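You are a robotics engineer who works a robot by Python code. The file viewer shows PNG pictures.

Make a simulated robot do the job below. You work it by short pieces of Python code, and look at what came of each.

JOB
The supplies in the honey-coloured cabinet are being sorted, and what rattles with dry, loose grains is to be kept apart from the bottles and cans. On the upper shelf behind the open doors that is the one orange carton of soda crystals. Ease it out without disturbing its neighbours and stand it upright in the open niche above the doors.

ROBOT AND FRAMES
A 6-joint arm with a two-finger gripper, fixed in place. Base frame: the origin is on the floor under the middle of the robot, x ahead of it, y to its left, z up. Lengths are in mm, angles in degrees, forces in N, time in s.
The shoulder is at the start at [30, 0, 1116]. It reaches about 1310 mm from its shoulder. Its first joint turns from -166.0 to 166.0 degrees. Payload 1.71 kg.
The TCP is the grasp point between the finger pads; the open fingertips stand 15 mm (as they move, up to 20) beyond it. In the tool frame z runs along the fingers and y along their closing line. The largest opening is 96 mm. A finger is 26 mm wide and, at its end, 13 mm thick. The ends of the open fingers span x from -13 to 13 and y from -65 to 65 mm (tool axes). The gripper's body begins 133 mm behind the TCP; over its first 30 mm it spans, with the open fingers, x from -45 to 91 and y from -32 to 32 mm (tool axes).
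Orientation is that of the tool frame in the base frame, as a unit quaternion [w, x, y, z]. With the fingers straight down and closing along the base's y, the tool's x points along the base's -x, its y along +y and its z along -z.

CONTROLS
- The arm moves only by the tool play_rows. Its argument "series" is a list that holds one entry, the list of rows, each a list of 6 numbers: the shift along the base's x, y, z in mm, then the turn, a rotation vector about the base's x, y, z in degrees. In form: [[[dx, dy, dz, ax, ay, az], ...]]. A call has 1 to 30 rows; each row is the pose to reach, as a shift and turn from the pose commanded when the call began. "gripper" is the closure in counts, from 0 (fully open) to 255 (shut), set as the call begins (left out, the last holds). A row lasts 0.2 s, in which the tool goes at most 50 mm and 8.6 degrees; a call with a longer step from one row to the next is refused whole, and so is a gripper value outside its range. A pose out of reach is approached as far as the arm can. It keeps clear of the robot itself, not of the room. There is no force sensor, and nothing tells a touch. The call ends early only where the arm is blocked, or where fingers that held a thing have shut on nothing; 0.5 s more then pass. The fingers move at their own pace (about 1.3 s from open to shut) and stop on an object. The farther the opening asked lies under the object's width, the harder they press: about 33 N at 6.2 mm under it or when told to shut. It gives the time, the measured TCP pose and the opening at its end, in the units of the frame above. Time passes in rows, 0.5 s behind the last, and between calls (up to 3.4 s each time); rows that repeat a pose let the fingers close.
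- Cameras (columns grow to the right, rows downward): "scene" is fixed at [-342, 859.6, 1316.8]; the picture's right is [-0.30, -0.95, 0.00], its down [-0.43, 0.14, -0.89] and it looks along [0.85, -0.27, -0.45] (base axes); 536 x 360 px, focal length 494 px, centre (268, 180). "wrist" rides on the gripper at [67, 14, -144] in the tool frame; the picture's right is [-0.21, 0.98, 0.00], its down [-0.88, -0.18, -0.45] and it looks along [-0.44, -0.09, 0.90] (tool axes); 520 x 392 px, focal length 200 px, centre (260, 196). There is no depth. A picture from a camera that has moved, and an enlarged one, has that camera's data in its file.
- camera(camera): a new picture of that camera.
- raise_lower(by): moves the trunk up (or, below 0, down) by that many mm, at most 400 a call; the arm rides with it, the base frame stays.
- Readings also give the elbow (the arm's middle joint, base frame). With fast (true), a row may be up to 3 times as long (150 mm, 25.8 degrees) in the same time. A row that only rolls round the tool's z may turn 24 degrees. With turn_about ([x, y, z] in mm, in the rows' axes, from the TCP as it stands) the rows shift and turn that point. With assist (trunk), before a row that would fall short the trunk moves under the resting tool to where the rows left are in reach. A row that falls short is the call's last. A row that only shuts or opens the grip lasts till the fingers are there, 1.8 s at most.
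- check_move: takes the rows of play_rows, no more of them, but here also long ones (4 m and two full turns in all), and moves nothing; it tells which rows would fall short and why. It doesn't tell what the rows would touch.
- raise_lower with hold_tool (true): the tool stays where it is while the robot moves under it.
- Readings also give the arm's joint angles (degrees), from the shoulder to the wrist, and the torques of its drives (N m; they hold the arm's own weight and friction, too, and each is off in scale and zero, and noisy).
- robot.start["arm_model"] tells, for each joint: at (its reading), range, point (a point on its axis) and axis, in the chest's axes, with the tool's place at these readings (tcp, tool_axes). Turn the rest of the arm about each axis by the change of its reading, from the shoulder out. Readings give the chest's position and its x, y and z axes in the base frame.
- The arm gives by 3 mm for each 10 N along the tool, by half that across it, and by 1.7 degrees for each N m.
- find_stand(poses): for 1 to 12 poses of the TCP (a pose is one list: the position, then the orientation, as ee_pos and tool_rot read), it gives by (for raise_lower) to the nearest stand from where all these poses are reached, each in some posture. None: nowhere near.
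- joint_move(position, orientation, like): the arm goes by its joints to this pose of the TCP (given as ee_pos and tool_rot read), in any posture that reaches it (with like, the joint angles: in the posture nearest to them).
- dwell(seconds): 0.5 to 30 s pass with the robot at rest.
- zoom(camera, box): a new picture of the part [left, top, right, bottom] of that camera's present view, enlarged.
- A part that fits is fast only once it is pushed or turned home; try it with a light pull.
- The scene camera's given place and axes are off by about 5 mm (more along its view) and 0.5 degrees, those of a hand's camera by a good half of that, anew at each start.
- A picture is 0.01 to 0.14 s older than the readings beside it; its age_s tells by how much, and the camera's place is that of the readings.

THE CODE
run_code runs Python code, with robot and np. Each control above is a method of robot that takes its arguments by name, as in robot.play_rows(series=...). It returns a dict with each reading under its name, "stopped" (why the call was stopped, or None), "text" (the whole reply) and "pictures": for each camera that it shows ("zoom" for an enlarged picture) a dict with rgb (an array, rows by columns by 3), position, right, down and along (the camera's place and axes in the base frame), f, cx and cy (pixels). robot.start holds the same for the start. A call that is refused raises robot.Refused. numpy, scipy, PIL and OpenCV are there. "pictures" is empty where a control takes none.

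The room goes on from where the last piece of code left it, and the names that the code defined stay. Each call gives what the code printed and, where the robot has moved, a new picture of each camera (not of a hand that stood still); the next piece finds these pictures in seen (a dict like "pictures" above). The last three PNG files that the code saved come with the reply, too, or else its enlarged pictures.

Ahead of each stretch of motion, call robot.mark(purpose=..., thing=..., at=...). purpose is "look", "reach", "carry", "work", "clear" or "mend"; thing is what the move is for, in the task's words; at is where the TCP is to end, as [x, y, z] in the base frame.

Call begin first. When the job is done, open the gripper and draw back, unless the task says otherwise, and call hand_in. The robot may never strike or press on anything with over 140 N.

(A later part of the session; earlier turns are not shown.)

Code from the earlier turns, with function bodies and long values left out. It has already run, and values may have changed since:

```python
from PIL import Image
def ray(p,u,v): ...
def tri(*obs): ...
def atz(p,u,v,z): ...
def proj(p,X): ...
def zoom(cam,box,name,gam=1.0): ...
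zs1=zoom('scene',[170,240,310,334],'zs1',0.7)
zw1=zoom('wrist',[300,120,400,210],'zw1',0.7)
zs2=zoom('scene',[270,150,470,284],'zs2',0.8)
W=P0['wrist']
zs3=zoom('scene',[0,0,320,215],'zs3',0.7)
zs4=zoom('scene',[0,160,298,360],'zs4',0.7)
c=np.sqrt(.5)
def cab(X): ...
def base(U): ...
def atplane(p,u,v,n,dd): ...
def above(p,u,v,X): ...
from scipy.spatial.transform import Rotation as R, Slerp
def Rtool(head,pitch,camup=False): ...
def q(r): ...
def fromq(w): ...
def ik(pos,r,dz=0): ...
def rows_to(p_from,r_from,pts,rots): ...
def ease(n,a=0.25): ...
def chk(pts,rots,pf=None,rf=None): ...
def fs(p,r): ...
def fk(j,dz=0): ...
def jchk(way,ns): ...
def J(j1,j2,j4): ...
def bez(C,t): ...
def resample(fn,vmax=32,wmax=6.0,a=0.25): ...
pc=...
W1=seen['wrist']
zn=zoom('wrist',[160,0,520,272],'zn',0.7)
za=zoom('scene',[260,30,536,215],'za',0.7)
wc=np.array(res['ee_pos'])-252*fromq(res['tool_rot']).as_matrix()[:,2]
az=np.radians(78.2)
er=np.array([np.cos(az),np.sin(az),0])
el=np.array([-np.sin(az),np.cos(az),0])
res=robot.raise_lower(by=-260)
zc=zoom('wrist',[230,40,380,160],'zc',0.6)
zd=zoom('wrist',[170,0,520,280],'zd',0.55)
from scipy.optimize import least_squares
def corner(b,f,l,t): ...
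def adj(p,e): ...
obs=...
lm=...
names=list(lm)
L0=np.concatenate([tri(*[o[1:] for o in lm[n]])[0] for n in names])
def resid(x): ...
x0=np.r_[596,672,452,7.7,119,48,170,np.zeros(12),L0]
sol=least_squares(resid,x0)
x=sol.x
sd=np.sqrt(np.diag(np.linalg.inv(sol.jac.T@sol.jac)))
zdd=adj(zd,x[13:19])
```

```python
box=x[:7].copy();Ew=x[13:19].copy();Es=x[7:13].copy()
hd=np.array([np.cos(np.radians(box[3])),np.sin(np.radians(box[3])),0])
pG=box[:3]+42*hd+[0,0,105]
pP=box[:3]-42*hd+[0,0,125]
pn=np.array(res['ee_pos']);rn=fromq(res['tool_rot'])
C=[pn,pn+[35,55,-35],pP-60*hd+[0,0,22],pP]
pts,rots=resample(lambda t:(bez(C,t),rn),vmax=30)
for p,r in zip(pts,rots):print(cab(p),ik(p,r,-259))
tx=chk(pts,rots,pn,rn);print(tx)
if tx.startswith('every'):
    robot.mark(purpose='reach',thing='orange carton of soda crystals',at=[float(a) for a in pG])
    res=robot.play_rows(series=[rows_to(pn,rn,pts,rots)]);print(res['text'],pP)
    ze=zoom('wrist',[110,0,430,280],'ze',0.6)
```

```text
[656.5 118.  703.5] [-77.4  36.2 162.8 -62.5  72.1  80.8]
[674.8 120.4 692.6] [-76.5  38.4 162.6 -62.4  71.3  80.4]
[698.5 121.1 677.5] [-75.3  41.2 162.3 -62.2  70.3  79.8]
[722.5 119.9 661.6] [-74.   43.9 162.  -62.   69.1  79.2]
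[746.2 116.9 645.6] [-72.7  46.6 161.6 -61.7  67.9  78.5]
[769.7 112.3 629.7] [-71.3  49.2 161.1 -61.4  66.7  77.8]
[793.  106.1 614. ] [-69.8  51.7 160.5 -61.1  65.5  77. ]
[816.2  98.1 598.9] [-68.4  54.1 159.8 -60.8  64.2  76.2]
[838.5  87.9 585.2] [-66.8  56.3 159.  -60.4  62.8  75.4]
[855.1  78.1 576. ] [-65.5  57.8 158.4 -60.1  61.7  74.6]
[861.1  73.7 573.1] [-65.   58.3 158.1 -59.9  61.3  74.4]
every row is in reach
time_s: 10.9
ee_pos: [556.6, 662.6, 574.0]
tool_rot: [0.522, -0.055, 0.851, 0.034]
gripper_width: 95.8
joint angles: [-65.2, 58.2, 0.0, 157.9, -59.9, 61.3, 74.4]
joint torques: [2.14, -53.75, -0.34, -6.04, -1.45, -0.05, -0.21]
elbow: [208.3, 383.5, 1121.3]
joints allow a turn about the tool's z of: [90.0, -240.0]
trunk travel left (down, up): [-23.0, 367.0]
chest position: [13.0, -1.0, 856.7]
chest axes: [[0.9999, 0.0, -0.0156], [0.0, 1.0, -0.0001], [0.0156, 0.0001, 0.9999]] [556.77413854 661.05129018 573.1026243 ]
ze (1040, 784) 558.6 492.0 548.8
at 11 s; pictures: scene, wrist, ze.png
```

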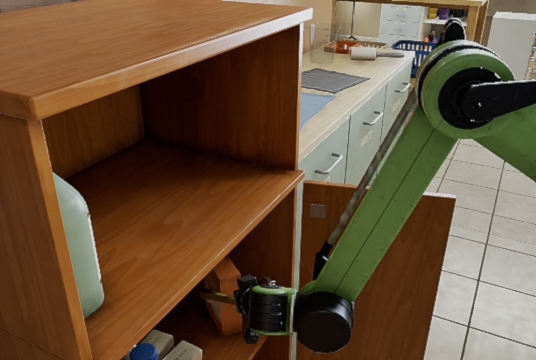

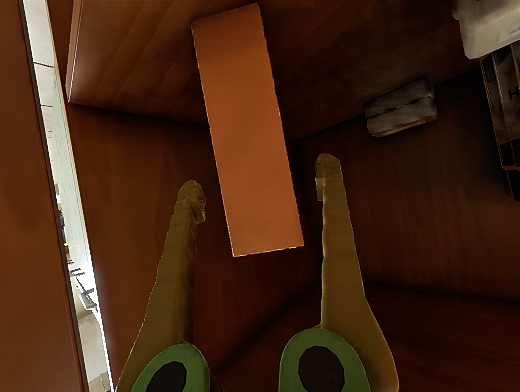

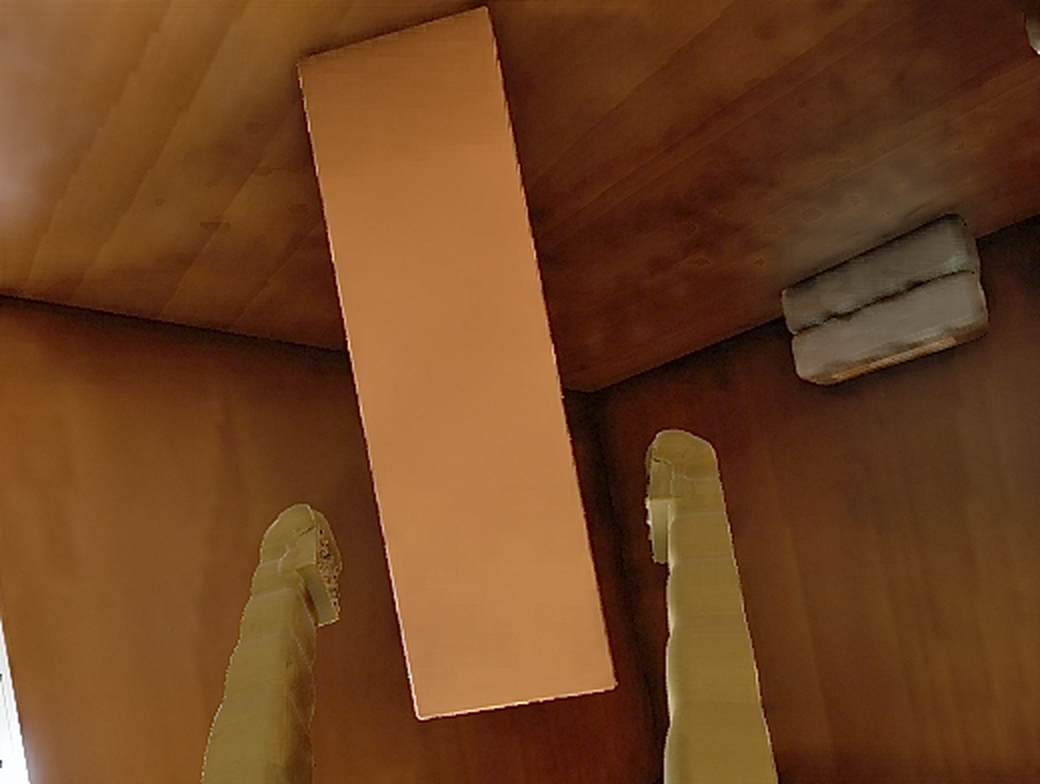

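```python
obs+=[('w',ze,(0,-1,0),299,64),('w',ze,(0,1,0),487,5),('w',ze,(0,-1,1),417,720),('w',ze,(0,1,1),617,686)]
sol=least_squares(resid,x);x=sol.x;sd=np.sqrt(np.diag(np.linalg.inv(sol.jac.T@sol.jac)))
print(x[:7].round(1),sd[:7].round(1));print(x[7:19].round(2));print(np.abs(sol.fun).max(),sol.cost)
for i,n in enumerate(names):print(n,cab(x[19+3*i:22+3*i]))
pn=np.array(res['ee_pos']);rn=fromq(res['tool_rot']);M=rn.as_matrix()
W3=seen['wrist'];wa=adj(W3,x[13:19]);zea=adj(ze,x[13:19])
for p,uv in [(zea,(300,504)),(zea,(672,430)),(zea,(337,618)),(zea,(654,561)),(wa,(321,369)),(wa,(166,386))]:
    print(rn.inv().apply(atplane(p,*uv,M[:,0],pn@M[:,0]+11)-pn).round(1))
```

```text
[548.6 673.6 480.9   8.9  92.2  45.8 167.1] [1.  2.9 1.2 0.2 0.7 0.2 0.4]
[ 1.23 -5.9  26.41 -0.84 -0.51 -3.84 17.64 50.63 28.2   7.21  1.05 -0.5 ]
24.040557782402505 2156.3349744201983
shelf [757.3 -26.9 492.9]
niche [783.8 -68.  831.4]
back [1220.6  -58.3  783.2]
door [ 459.3 -153.7  820.5]
hinge [704.3 -69.2 737.8]
[  11.    28.3 -164.6]
[  11.    12.7 -164.9]
[  11.    23.5 -152. ]
[  11.    17.2 -152. ]
[  11.    19.4 -144.3]
[  11.    22.3 -144.4]
at 11 s; pictures: none, as the robot has not moved
```

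```python
print({a:b for a,b in ze.items() if a!='rgb'});print({a:b for a,b in W3.items() if a!='rgb'})
for o in obs[-4:]:print(o[2:],proj(adj(ze,Ew),corner(box,*o[2])).round())
zs5=zoom('scene',[170,240,310,334],'zs5',0.7)
zs6=zoom('scene',[110,200,350,360],'zs6',0.7)
ze2=zoom('wrist',[110,0,430,280],'ze2',0.6)
```

```text
{'position': array([396.7, 656.2, 579.9]), 'right': array([-0.0347,  0.9825,  0.1833]), 'down': array([ 0.0254, -0.1824,  0.9829]), 'along': array([ 0.9991,  0.0388, -0.0186]), 'f': 558.6, 'cx': 492.0, 'cy': 548.8, 'age_s': 0.049}
{'position': array([396.7, 656.2, 579.9]), 'right': array([-0.0347,  0.9825,  0.1833]), 'down': array([ 0.0254, -0.1824,  0.9829]), 'along': array([ 0.9991,  0.0388, -0.0186]), 'f': 199.5, 'cx': 260.0, 'cy': 196.0, 'age_s': 0.049}
((0, -1, 0), 299, 64) [370. 212.]
((0, 1, 0), 487, 5) [501. 179.]
((0, -1, 1), 417, 720) [453. 664.]
((0, 1, 1), 617, 686) [588. 641.]
zs5 (1072, 720) 3786.8 750.4 -459.4
zs6 (1072, 720) 2209.0 705.8 -84.0
ze2 (1040, 784) 558.6 492.0 548.8
at 11 s; pictures: zs5.png, zs6.png, ze2.png
```

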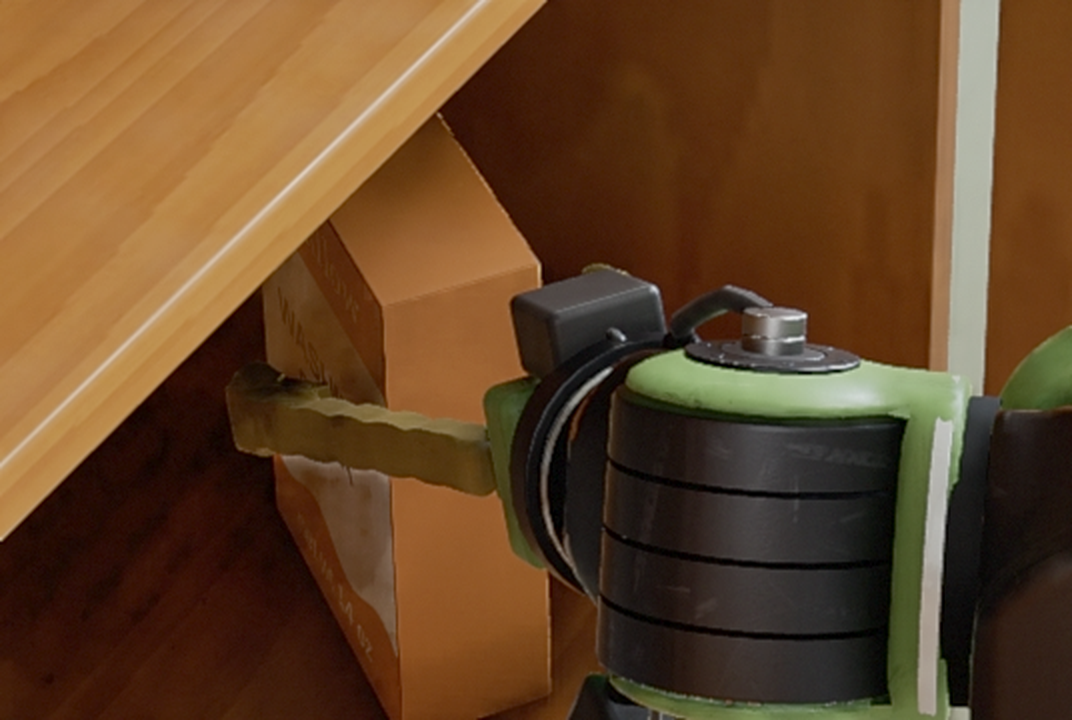

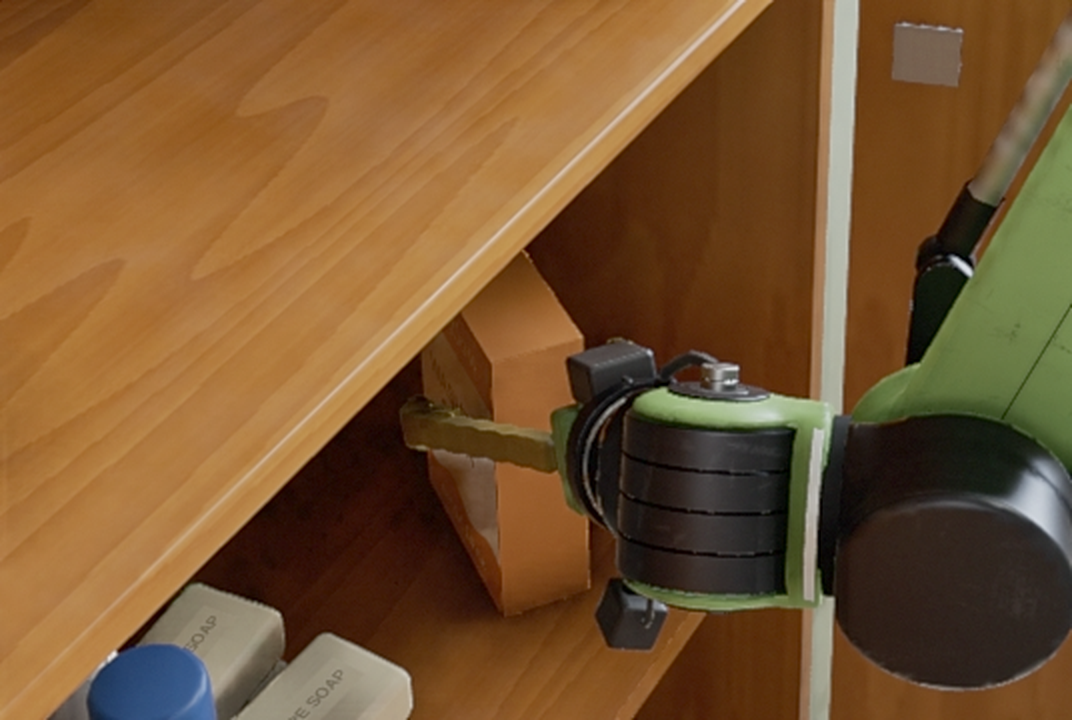

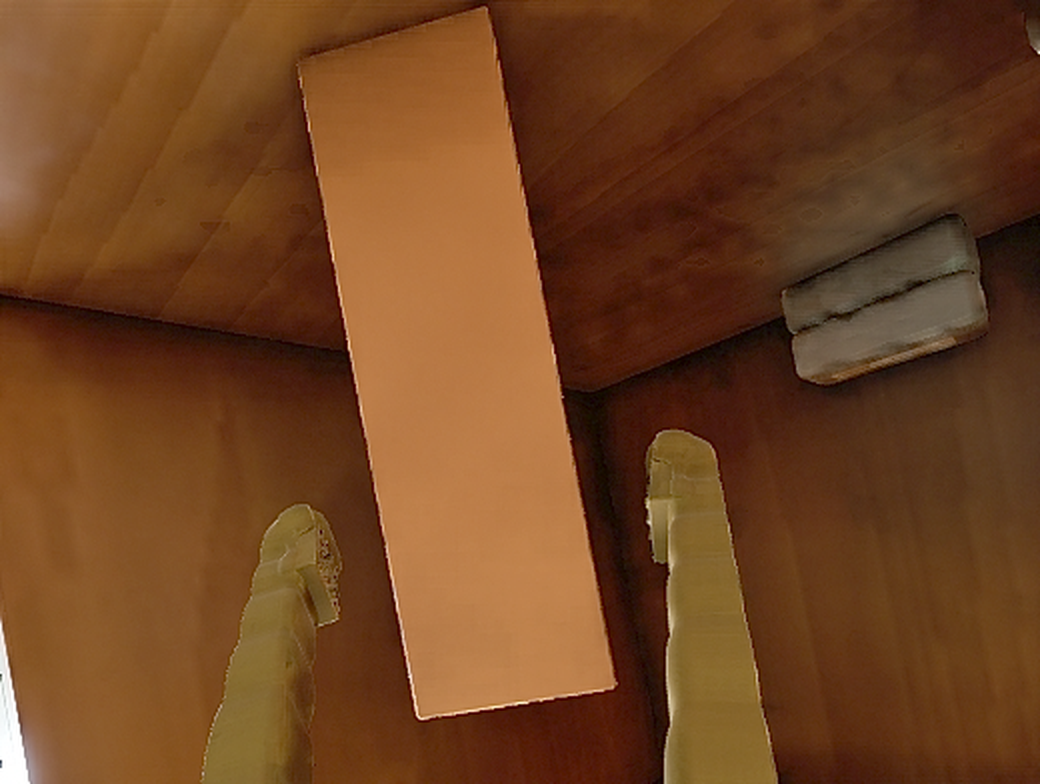

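```python
obs=obs[:-4]
obs2=[('w',ze,(0,-1,0),299,64),('w',ze,(0,1,0),487,5),('w',ze,(0,-1,1),417,720),('w',ze,(0,1,1),617,686),
('s',zs5,(0,1,1),384,306),('s',zs5,(0,-1,1),540,264),('s',zs5,(0,-1,0),551,694),('s',zs5,(1,1,0),277,504),('s',zs6,(0,1,0),504,617)]
def resid2(y):
    r=list(resid(y[:-3]));E={'s':y[7:13],'w':y[13:19]}
    b=y[:7].copy();b[0],b[1],b[3]=y[-3:]
    for k,p,cn,u,v in obs2:r+=list((proj(adj(p,E[k]),corner(b,*cn))-[u,v])/p['f']/0.002)
    return np.array(r)
sol=least_squares(resid2,np.r_[x0,540,655,7.6]);y=sol.x;sd=np.sqrt(np.diag(np.linalg.inv(sol.jac.T@sol.jac)))
print(y[:7].round(1),y[-3:].round(1),sd[-3:].round(1));print(y[7:19].round(2));print(np.abs(sol.fun).max(),sol.cost)
for i,n in enumerate(names):print(n,cab(y[19+3*i:22+3*i]))
Es=y[7:13].copy();Ew=y[13:19].copy();box2=y[:7].copy();box2[0],box2[1],box2[3]=y[-3:]
wa=adj(W3,Ew);zea=adj(ze,Ew)
for p,uv in [(zea,(300,504)),(zea,(672,430)),(zea,(318,624)),(zea,(667,561)),(wa,(321,369)),(wa,(166,386))]:
    print(rn.inv().apply(atplane(p,*uv,M[:,0],pn@M[:,0]+11)-pn).round(1))
for f in (0,.36,1):print('carton centre line in tool',rn.inv().apply(corner(box2,f,0,.65)-pn).round(1))
```

```text
[598.4 666.7 448.    7.7 118.4  49.7 169.4] [534.1 660.3   8.6] [1.2 2.9 0.5]
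[ 2.16  0.45  0.52 -0.1   0.29 -0.27  1.03  1.03 -0.4  -0.28 -0.27  0.03]
1.7845450913787333 9.24987232599114
shelf [774.9 -80.8 446.8]
niche [770.  -81.7 825.8]
back [1203.5  -81.6  824.7]
door [ 427.6 -169.3  801.5]
hinge [696.5 -93.  716.6]
[ 11.  -62.3  26.8]
[11.  59.8 25.4]
[ 11.  -32.5 -52.3]
[ 11.   36.9 -52.2]
[  11.    17.1 -123.5]
[  11.   -19.2 -123.7]
carton centre line in tool [ 24.4   0.6 -12.9]
carton centre line in tool [ 5.1  1.5 25.1]
carton centre line in tool [-29.2   3.1  92.6]
at 11 s; pictures: none, as the robot has not moved
```

```python
hd=np.array([np.cos(np.radians(box2[3])),np.sin(np.radians(box2[3])),0])
pG=box2[:3]+42*hd+[0,0,110]
rG=R.from_euler('z',1.0,degrees=True)*rn
sl=Slerp([0,1],R.concatenate([rn,rG]))
s=[.3,.75,1]
pts=[pn+(pG-pn)*k for k in s];rots=[sl(k) for k in s]
robot.mark(purpose='reach',thing='orange carton of soda crystals',at=[float(a) for a in pG])
res=robot.play_rows(series=[rows_to(pn,rn,pts,rots)]);print(res['text'],pG)
from PIL import ImageDraw
def overlay(p,E,pts3,name):
    I=Image.fromarray(p['rgb']);D=ImageDraw.Draw(I)
    for X in pts3:
        u,v=proj(adj(p,E),X);D.ellipse([u-4,v-4,u+4,v+4],outline=(0,255,255),width=2)
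    I.save(name+'.png')
CN=[(f,l,t) for f in(0,1) for l in(-1,1) for t in(0,1)]
a=zoom('wrist',[0,0,520,392],'a',0.6);overlay(a,Ew,[corner(box2,*k) for k in CN],'a')
b=zoom('scene',[150,230,344,360],'b',0.7);overlay(b,Es,[corner(box2,*k) for k in CN],'b')
```

```text
time_s: 12.1
ee_pos: [575.1, 665.2, 556.3]
tool_rot: [0.521, -0.061, 0.851, 0.038]
gripper_width: 95.8
joint angles: [-63.7, 60.2, 0.0, 158.0, -59.2, 59.4, 73.0]
joint torques: [1.73, -56.17, 0.53, -6.14, -1.4, -0.08, -0.24]
elbow: [225.5, 387.2, 1101.0]
joints allow a turn about the tool's z of: [100.0, -240.0]
trunk travel left (down, up): [-23.0, 367.0]
chest position: [13.1, -1.0, 856.7]
chest axes: [[0.9999, 0.0, -0.0157], [0.0, 1.0, -0.0001], [0.0157, 0.0001, 0.9999]] [575.65711248 666.57905966 557.98792181]
a (1040, 784) 399.0 520.0 392.0
b (1072, 720) 2732.8 652.0 -274.6
at 12 s; pictures: scene, wrist, a.png, b.png
```

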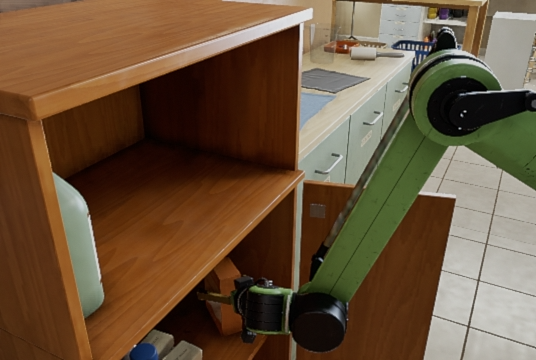

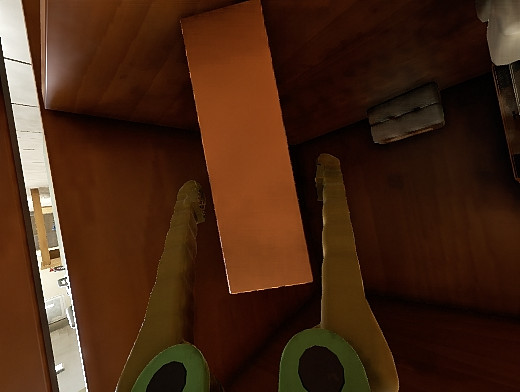

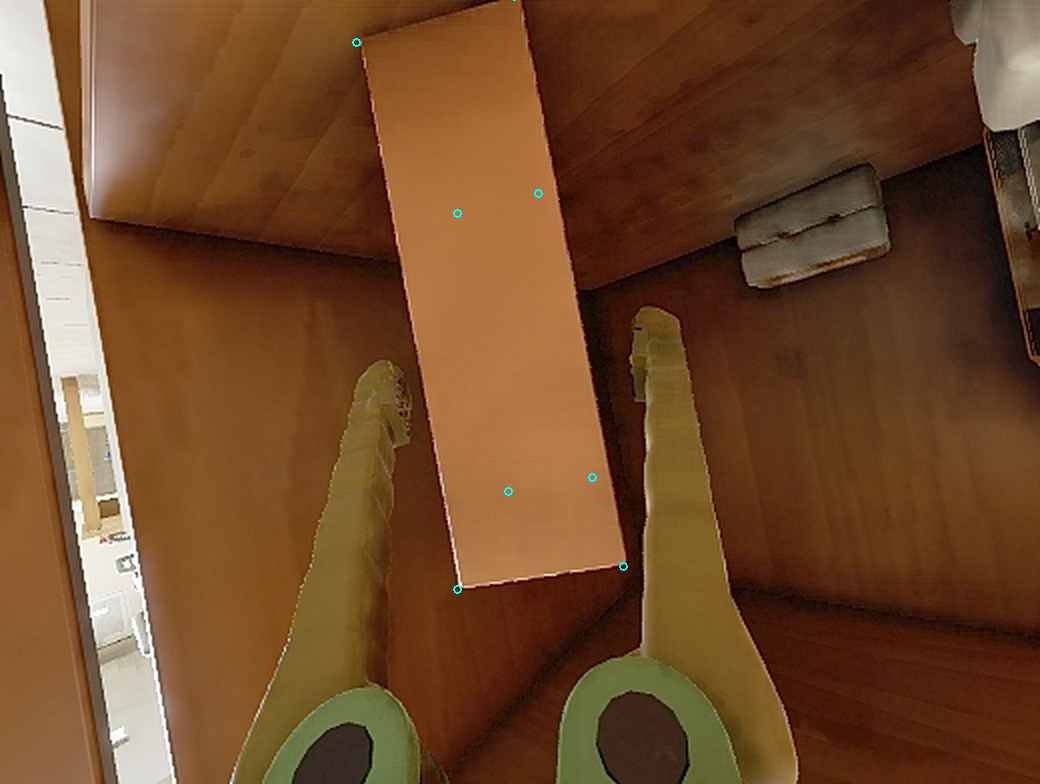

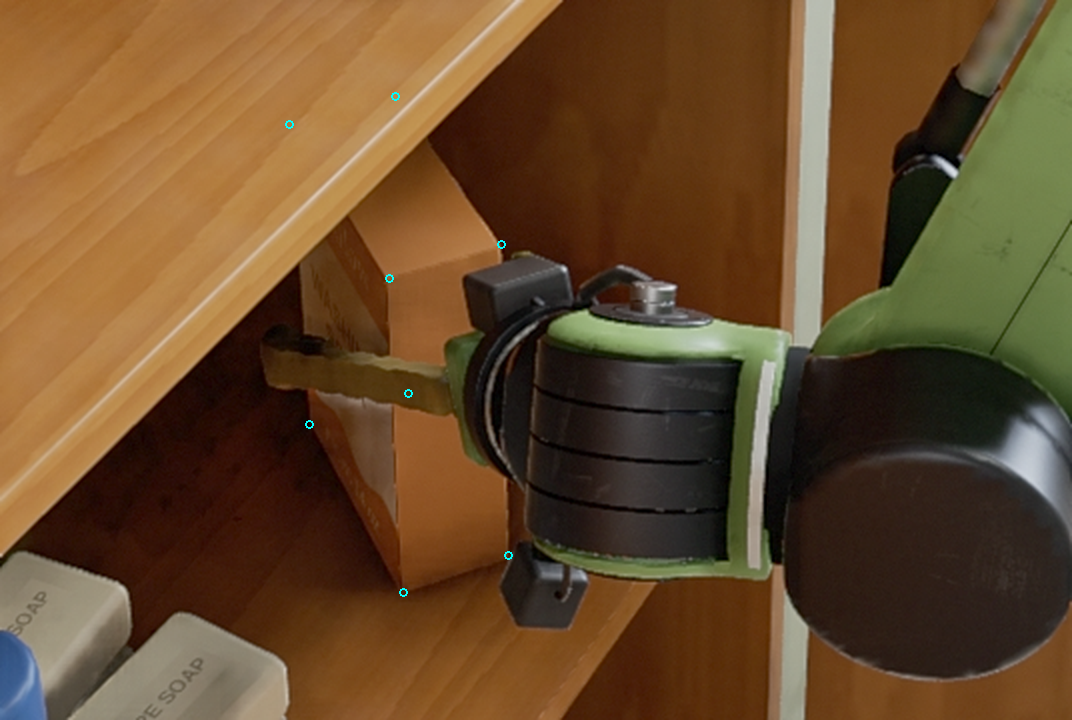

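```python
res=robot.play_rows(series=[[[0,0,0,0,0,0]]],gripper=255);print(res['text'])
a=zoom('wrist',[0,0,520,392],'a',0.6);overlay(a,Ew,[corner(box2,*k) for k in CN],'a')
b=zoom('scene',[150,230,344,360],'b',0.7);overlay(b,Es,[corner(box2,*k) for k in CN],'b')
pg=np.array(res['ee_pos']);rg=fromq(res['tool_rot'])
inhand=[rg.inv().apply(corner(box2,*k)-pg) for k in CN]
print(np.array([cab(corner(box2,*k))-cab(pg) for k in CN]),cab(pg))
pO=base([635,105,715])
C=[pg,pg+[0,0,45],base(cab(pg)+[-90,15,70]),pO]
pts,rots=resample(lambda t:(bez(C,t),rg),vmax=24)
for p,r in zip(pts,rots):print(cab(p),ik(p,r,-259))
print(chk(pts,rots,pg,rg))
```

```text
time_s: 13.5
ee_pos: [575.0, 665.7, 556.4]
tool_rot: [0.523, -0.065, 0.849, 0.039]
gripper_width: 54.0
joint angles: [-63.7, 60.3, 0.0, 158.0, -59.4, 59.2, 72.8]
joint torques: [0.57, -56.07, 0.23, -6.36, -1.42, -0.28, -0.16]
elbow: [221.5, 390.0, 1105.2]
joints allow a turn about the tool's z of: [100.0, -240.0]
trunk travel left (down, up): [-23.0, 367.0]
chest position: [13.1, -1.0, 856.7]
chest axes: [[0.9999, 0.0, -0.0157], [0.0, 1.0, -0.0001], [0.0157, 0.0001, 0.9999]]
a (1040, 784) 399.0 520.0 392.0
b (1072, 720) 2732.8 652.0 -274.6
[[ -47.5    5.1 -108.4]
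 [ -47.5    5.1   61. ]
 [ -18.    45.1 -108.4]
 [ -18.    45.1   61. ]
 [  47.9  -65.1 -108.4]
 [  47.9  -65.1   61. ]
 [  77.3  -25.1 -108.4]
 [  77.3  -25.1   61. ]] [877.3  64.1 556.4]
[877.   64.2 560.8] [-63.7  60.  158.1 -59.4  59.   72.8]
[873.   64.8 572.7] [-63.8  58.5 157.7 -59.5  59.1  72.9]
[861.3  66.8 587.3] [-64.3  56.5 157.9 -59.6  59.5  73.2]
[843.9  69.7 600.9] [-65.   54.4 158.5 -59.8  60.2  73.6]
[824.7  72.9 612.9] [-65.9  52.4 159.4 -60.1  60.9  74.1]
[805.   76.2 623.8] [-66.8  50.4 160.3 -60.3  61.7  74.6]
[785.   79.6 634.4] [-67.8  48.5 161.1 -60.6  62.6  75.2]
[765.   83.  644.8] [-68.8  46.7 161.9 -60.8  63.5  75.7]
[744.9  86.4 655.1] [-69.9  44.8 162.6 -61.1  64.4  76.3]
[724.9  89.8 665.5] [-71.1  42.9 163.2 -61.4  65.5  77. ]
[704.9  93.1 676.1] [-72.3  40.9 163.7 -61.6  66.5  77.6]
[685.   96.5 686.8] [-73.6  38.9 164.1 -61.9  67.7  78.3]
[665.8  99.8 697.5] [-75.   36.9 164.2 -62.1  68.9  79. ]
[649.5 102.5 706.6] [-76.2  35.1 164.3 -62.3  69.9  79.5]
[638.8 104.4 712.8] [-77.   33.9 164.2 -62.5  70.7  79.9]
[635. 105. 715.] [-77.3  33.5 164.2 -62.5  70.9  80.1]
every row is in reach
at 14 s; pictures: scene, wrist, a.png, b.png
```

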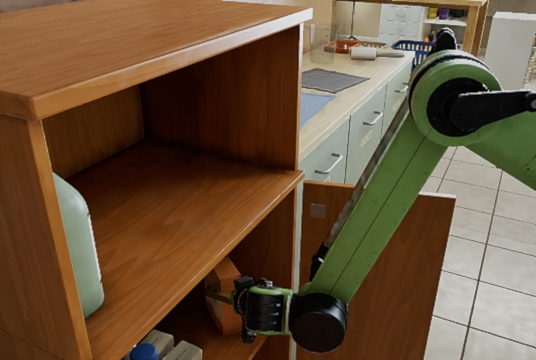

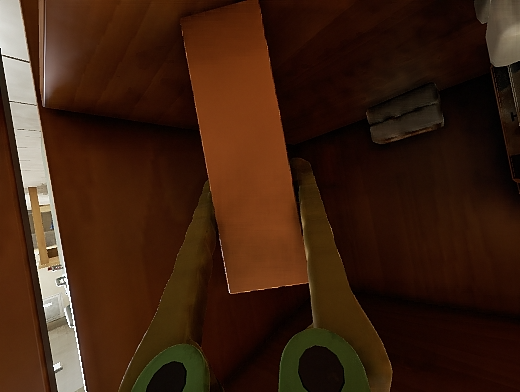

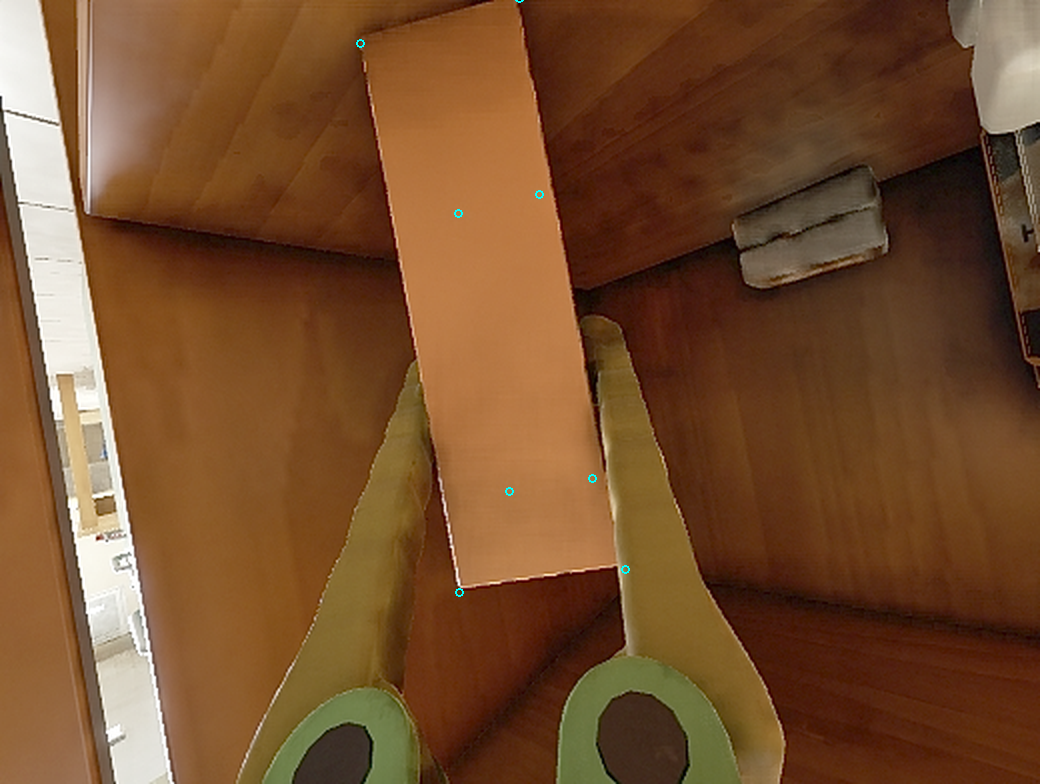

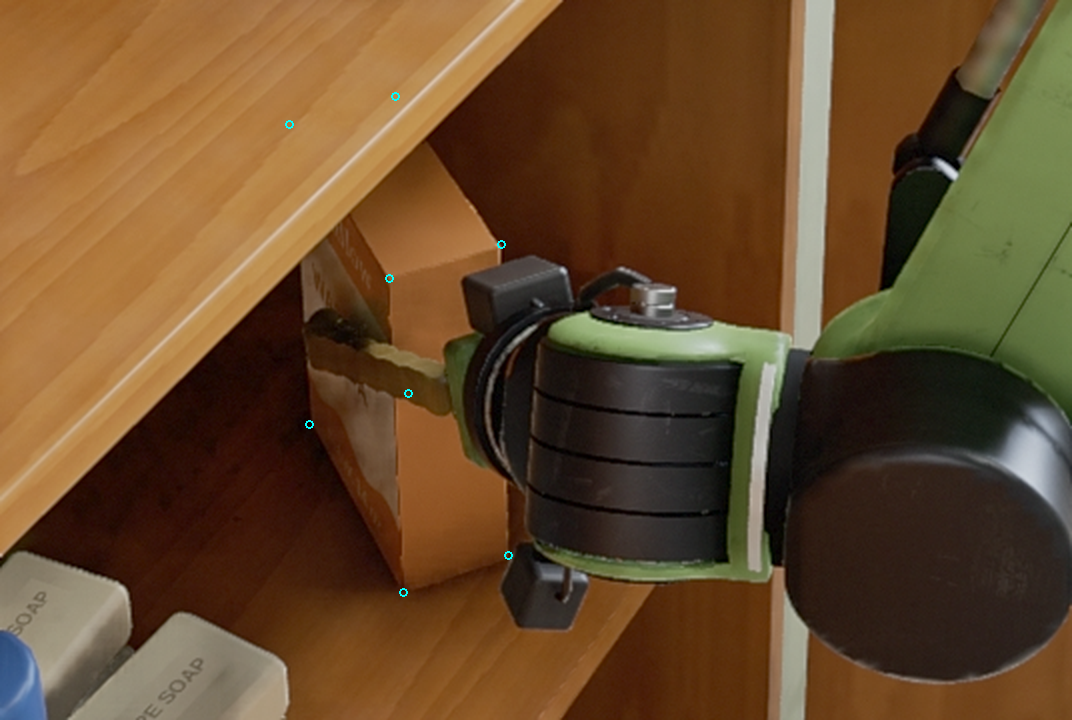

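```python
pPlace=base([905,150,826+108.4])
robot.mark(purpose='carry',thing='orange carton of soda crystals',at=[float(a) for a in pPlace])
res=robot.play_rows(series=[rows_to(pg,rg,pts[:3],rots[:3])]);print(res['text'],pts[2])
def show(sbox):
    global pn,rn,a,b
    pn=np.array(res['ee_pos']);rn=fromq(res['tool_rot'])
    P=[pn+rn.apply(k) for k in inhand]
    a=zoom('wrist',[0,0,520,392],'a',0.6);overlay(a,Ew,P,'a')
    b=zoom('scene',sbox,'b',0.7);overlay(b,Es,P,'b')
    print(np.array([cab(k) for k in P]))
show([150,230,344,360])
```

```text
time_s: 14.7
ee_pos: [561.6, 657.1, 588.2]
tool_rot: [0.521, -0.065, 0.85, 0.039]
gripper_width: 54.0
joint angles: [-64.4, 56.3, 0.0, 157.6, -59.4, 59.9, 73.2]
joint torques: [1.36, -57.28, -0.07, -6.38, -2.4, -0.35, -0.15]
elbow: [209.9, 372.5, 1132.5]
joints allow a turn about the tool's z of: [100.0, -240.0]
trunk travel left (down, up): [-23.0, 367.0]
chest position: [13.2, -0.9, 856.7]
chest axes: [[0.9999, 0.0, -0.0158], [0.0, 1.0, -0.0003], [0.0158, 0.0003, 0.9999]] [561.78280335 656.26192658 587.3099569 ]
a (1040, 784) 399.0 520.0 392.0
b (1072, 720) 2732.8 652.0 -274.6
[[813.9  72.9 480. ]
 [814.5  72.4 649.4]
 [843.4 112.9 480. ]
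 [844.  112.4 649.4]
 [909.3   2.7 479.4]
 [909.8   2.2 648.8]
 [938.7  42.7 479.5]
 [939.3  42.2 648.9]]
at 15 s; pictures: scene, wrist, a.png, b.png
```

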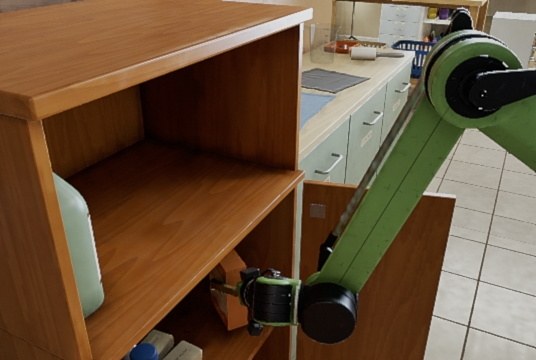

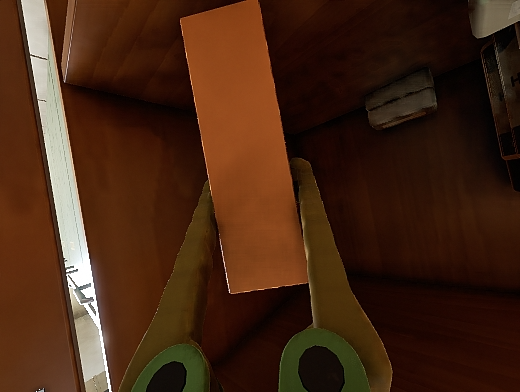

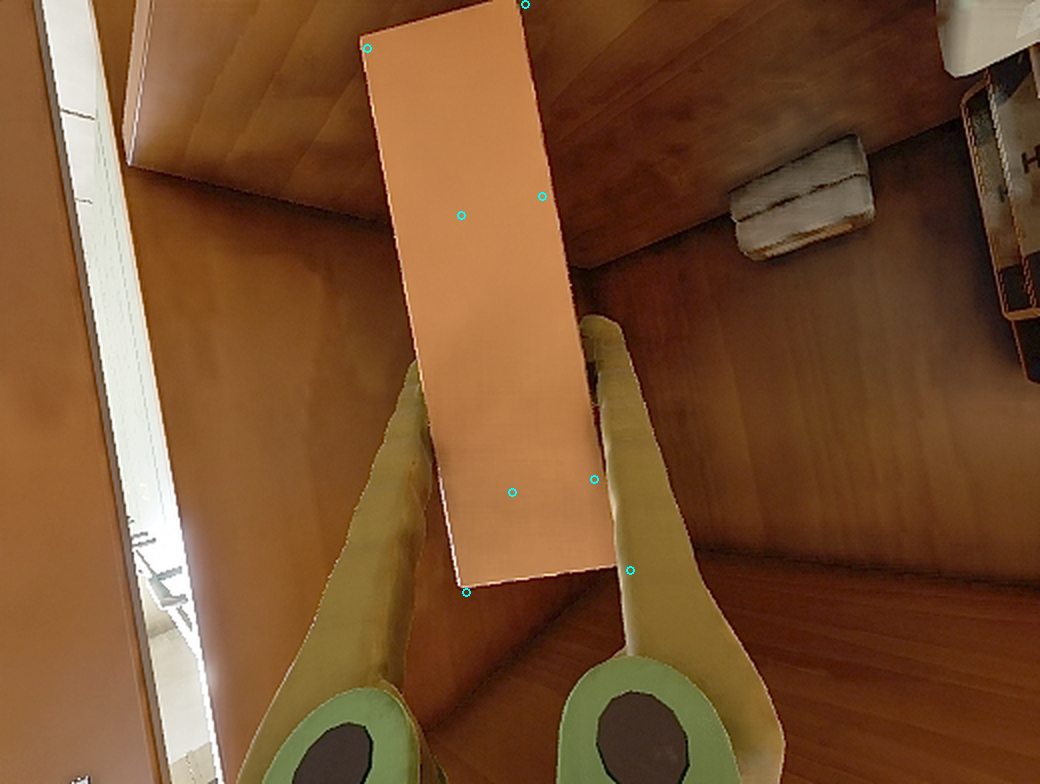

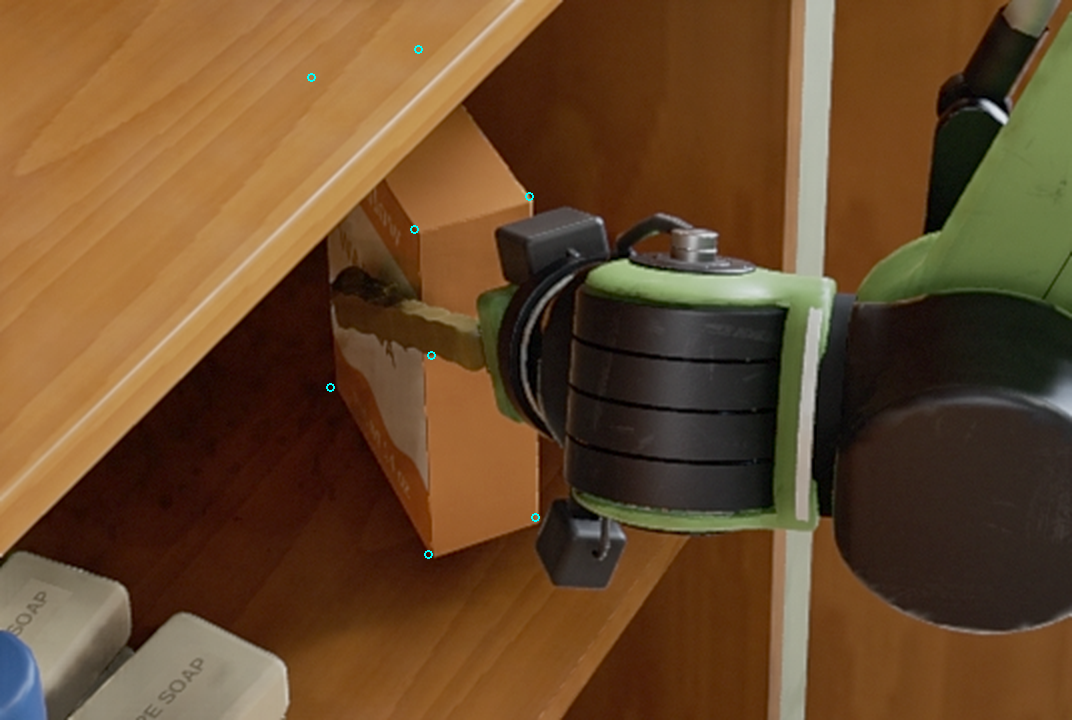

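```python
pf=pts[2].copy()
C=[pf,base([770,82,648]),pO]
pts,rots=resample(lambda t:(bez(C,t),rg),vmax=28)
rows=rows_to(pf,rg,pts,rots)
tx=robot.check_move(series=[rows])['text'];print(tx,len(rows))
if tx.startswith('every'):
    res=robot.play_rows(series=[rows]);print(res['text'],pO)
    show([170,170,453,360])
for p,uv in [(zs4,(1068,68)),(zs4,(700,425))]:print('lip',cab(atz(adj(p,Es),*uv,825)))
```

```text
every row is in reach 12
time_s: 17.5
ee_pos: [375.0, 522.9, 717.6]
tool_rot: [0.521, -0.064, 0.85, 0.038]
gripper_width: 54.0
joint angles: [-77.3, 32.9, 0.0, 163.6, -62.3, 71.1, 80.1]
joint torques: [2.32, -37.79, 0.37, -5.25, -2.6, -0.15, -0.2]
elbow: [88.6, 266.0, 1275.8]
joints allow a turn about the tool's z of: [90.0, -250.0]
trunk travel left (down, up): [-23.0, 367.0]
chest position: [13.1, -0.9, 856.7]
chest axes: [[0.9999, 0.0, -0.0156], [0.0, 1.0, -0.0002], [0.0156, 0.0002, 0.9999]] [374.76659403 523.25901808 715.        ]
a (1040, 784) 399.0 520.0 392.0
b (1072, 720) 1873.4 371.2 38.2
[[587.  110.  609.4]
 [587.7 109.6 778.8]
 [616.6 150.  609.4]
 [617.3 149.5 778.8]
 [682.2  39.6 608.9]
 [682.8  39.1 778.3]
 [711.8  79.5 608.8]
 [712.4  79.1 778.2]]
lip [751.4 -50.3 825. ]
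lip [750.9 343.4 825. ]
at 17 s; pictures: scene, wrist, a.png, b.png
```

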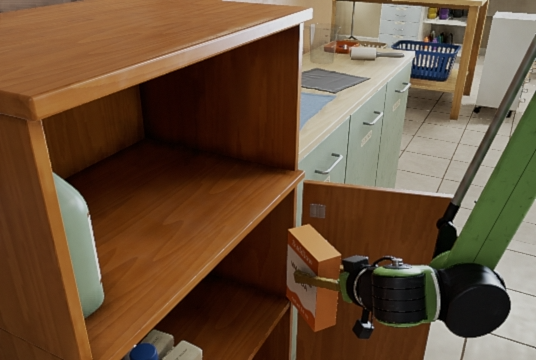

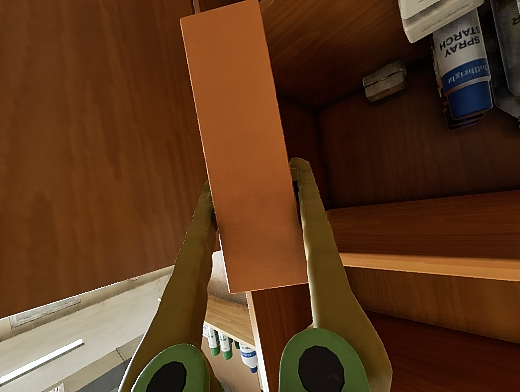

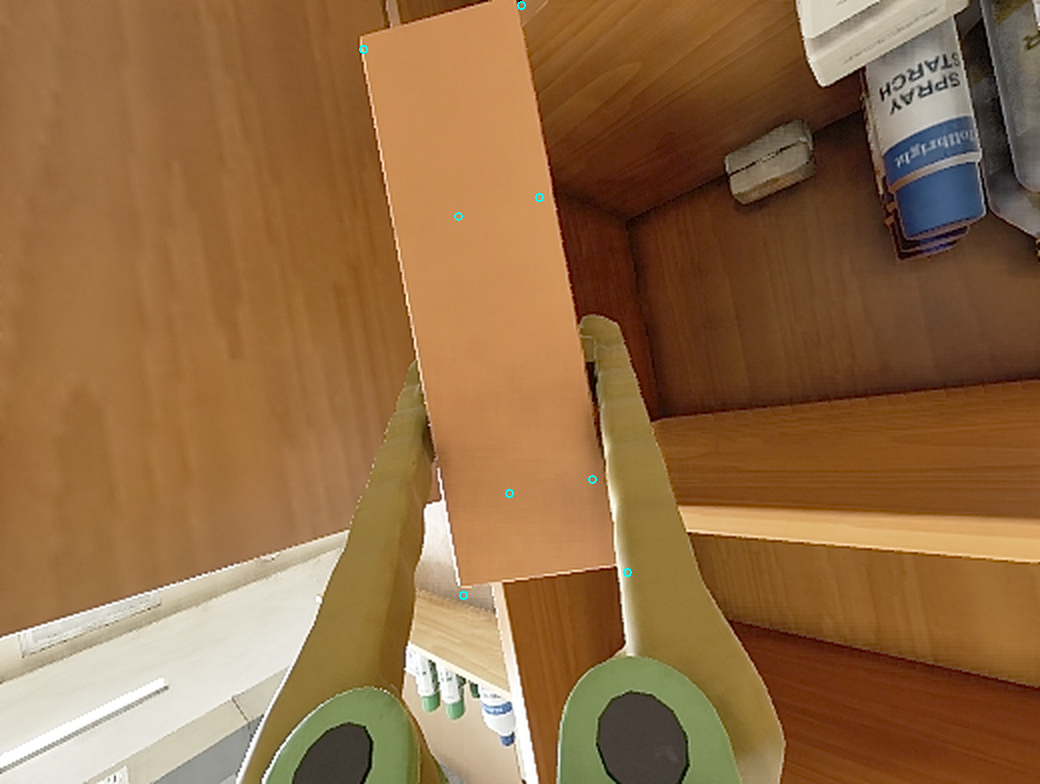

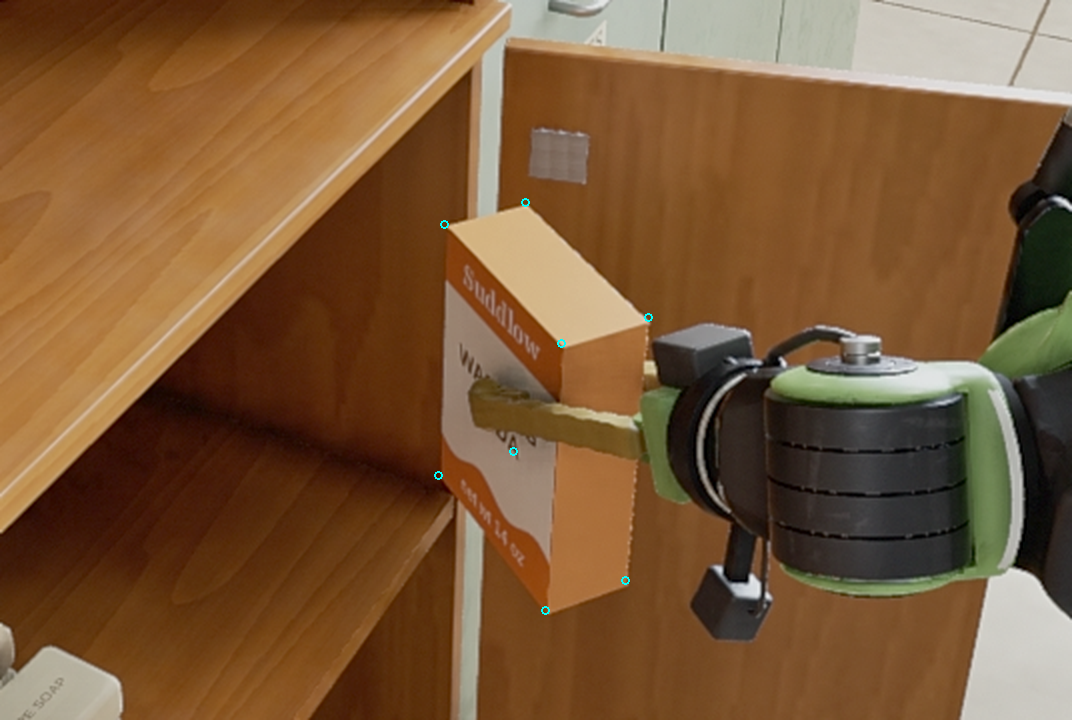

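```python
pPlace=base([885,130,825.5+108.4])
robot.mark(purpose='carry',thing='orange carton of soda crystals',at=[float(k) for k in pPlace])
res=robot.raise_lower(by=245);print(res['text'])
show([150,0,536,260])
print('ceiling',cab(atplane(adj(zs3,Es),1004,82,[-c,c,0],-81.5)),cab(atplane(adj(zs3,Es),1045,62,[-c,c,0],-110)))
W1a=adj(W1,Ew)
print('ceiling w',cab(atplane(W1a,245,295,[-c,c,0],-81.5)))
X,e=tri((adj(zs3,Es),1045,62),(W1a,233,300));print('top corner',cab(X),e)
print('top edge',cab(atz(adj(zs3,Es),600,232,1155)))
```

```text
time_s: 20.9
ee_pos: [375.2, 523.2, 960.6]
tool_rot: [0.521, -0.064, 0.85, 0.038]
gripper_width: 54.0
joint angles: [-77.8, 32.9, 0.0, 163.6, -62.3, 71.5, 80.3]
joint torques: [1.74, -38.08, 0.44, -5.49, -2.68, -0.19, -0.17]
elbow: [86.4, 267.9, 1521.6]
trunk travel left (down, up): [-268.0, 122.0]
chest position: [16.5, -0.6, 1099.7]
chest axes: [[0.9999, 0.0, -0.0156], [0.0, 1.0, -0.0001], [0.0156, 0.0001, 0.9999]]
a (1040, 784) 399.0 520.0 392.0
b (1072, 720) 1369.6 329.8 498.4
[[ 587.4  110.1  852.4]
 [ 588.   109.7 1021.8]
 [ 617.   150.   852.4]
 [ 617.6  149.6 1021.8]
 [ 682.6   39.6  851.9]
 [ 683.2   39.2 1021.3]
 [ 712.1   79.6  851.8]
 [ 712.8   79.1 1021.2]]
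ceiling [ 770.9  -81.5 1148.6] [ 757.  -110.  1157.3]
ceiling w [ 769.4  -81.5 1150.3]
top corner [ 755.2 -103.8 1158. ] [0.7, 0.7]
top edge [ 754.1  338.6 1155. ]
at 21 s; pictures: scene, wrist, a.png, b.png
```

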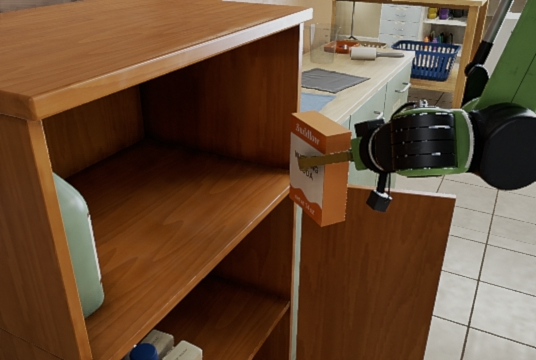

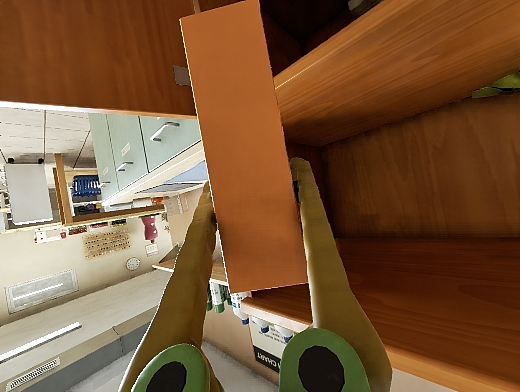

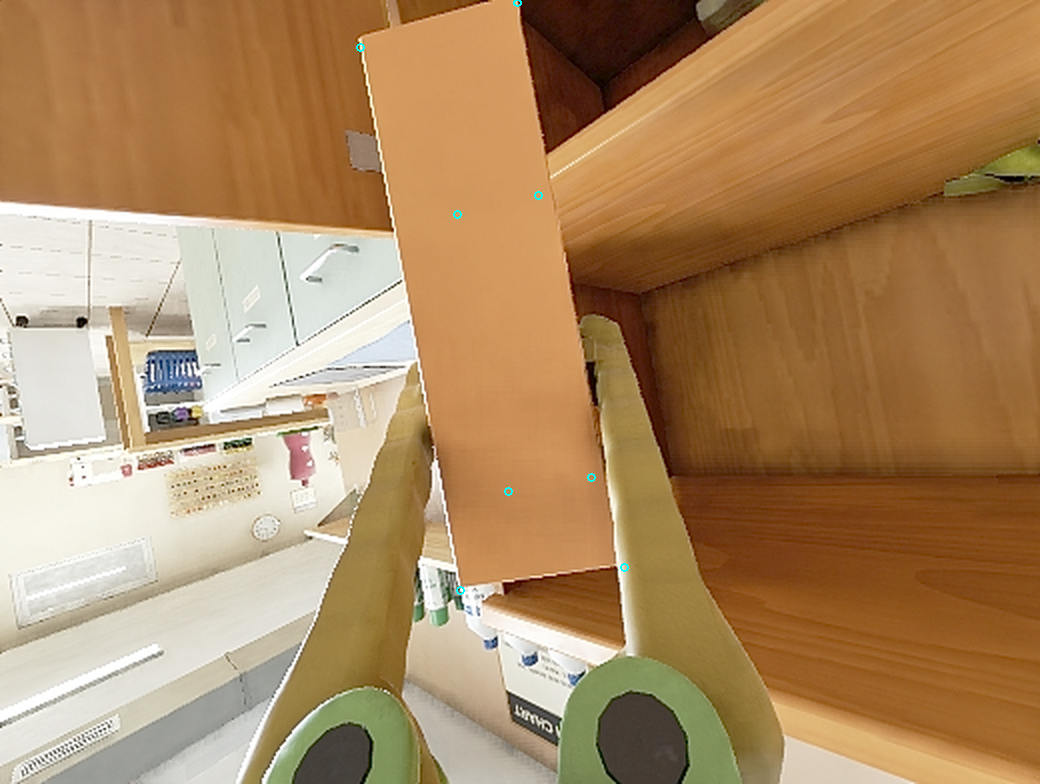

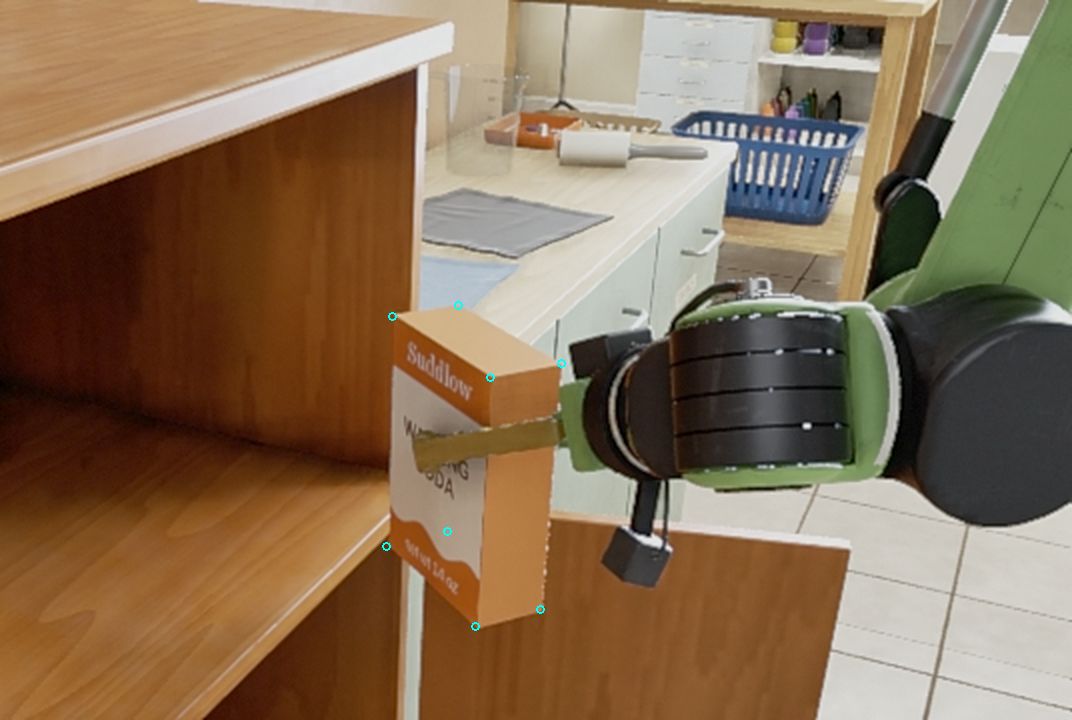

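```python
C=[pn,base([850,127,962]),base([885,130,945])]
sl=Slerp([0,1],R.concatenate([rn,rg]))
pts,rots=resample(lambda t:(bez(C,t),sl(t)),vmax=28)
rows=rows_to(pn,rn,pts,rots)
tx=robot.check_move(series=[rows])['text'];print(tx,len(rows))
if tx.startswith('every'):
    res=robot.play_rows(series=[rows]);print(res['text'],C[-1])
    show([90,40,388,240])
```

```text
every row is in reach 12
time_s: 24.1
ee_pos: [532.6, 718.3, 945.6]
tool_rot: [0.523, -0.066, 0.849, 0.04]
gripper_width: 54.0
joint angles: [-68.8, 47.1, 0.0, 144.7, -60.9, 63.3, 75.8]
joint torques: [1.22, -55.14, 0.72, -9.94, -2.67, -0.31, -0.14]
elbow: [163.5, 339.5, 1440.1]
joints allow a turn about the tool's z of: [90.0, -240.0]
trunk travel left (down, up): [-268.0, 122.0]
chest position: [16.6, -0.4, 1099.8]
chest axes: [[0.9999, 0.0, -0.0158], [0.0, 1.0, -0.0003], [0.0158, 0.0003, 0.9999]] [533.8656198 717.7133829 945.       ]
a (1040, 784) 399.0 520.0 392.0
b (1072, 720) 1779.0 640.4 503.8
[[ 837.1  136.3  837.2]
 [ 837.   136.2 1006.6]
 [ 866.4  176.4  837.2]
 [ 866.4  176.3 1006.6]
 [ 932.6   66.3  837.2]
 [ 932.5   66.3 1006.6]
 [ 962.   106.4  837.2]
 [ 961.9  106.3 1006.6]]
at 24 s; pictures: scene, wrist, a.png, b.png
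```

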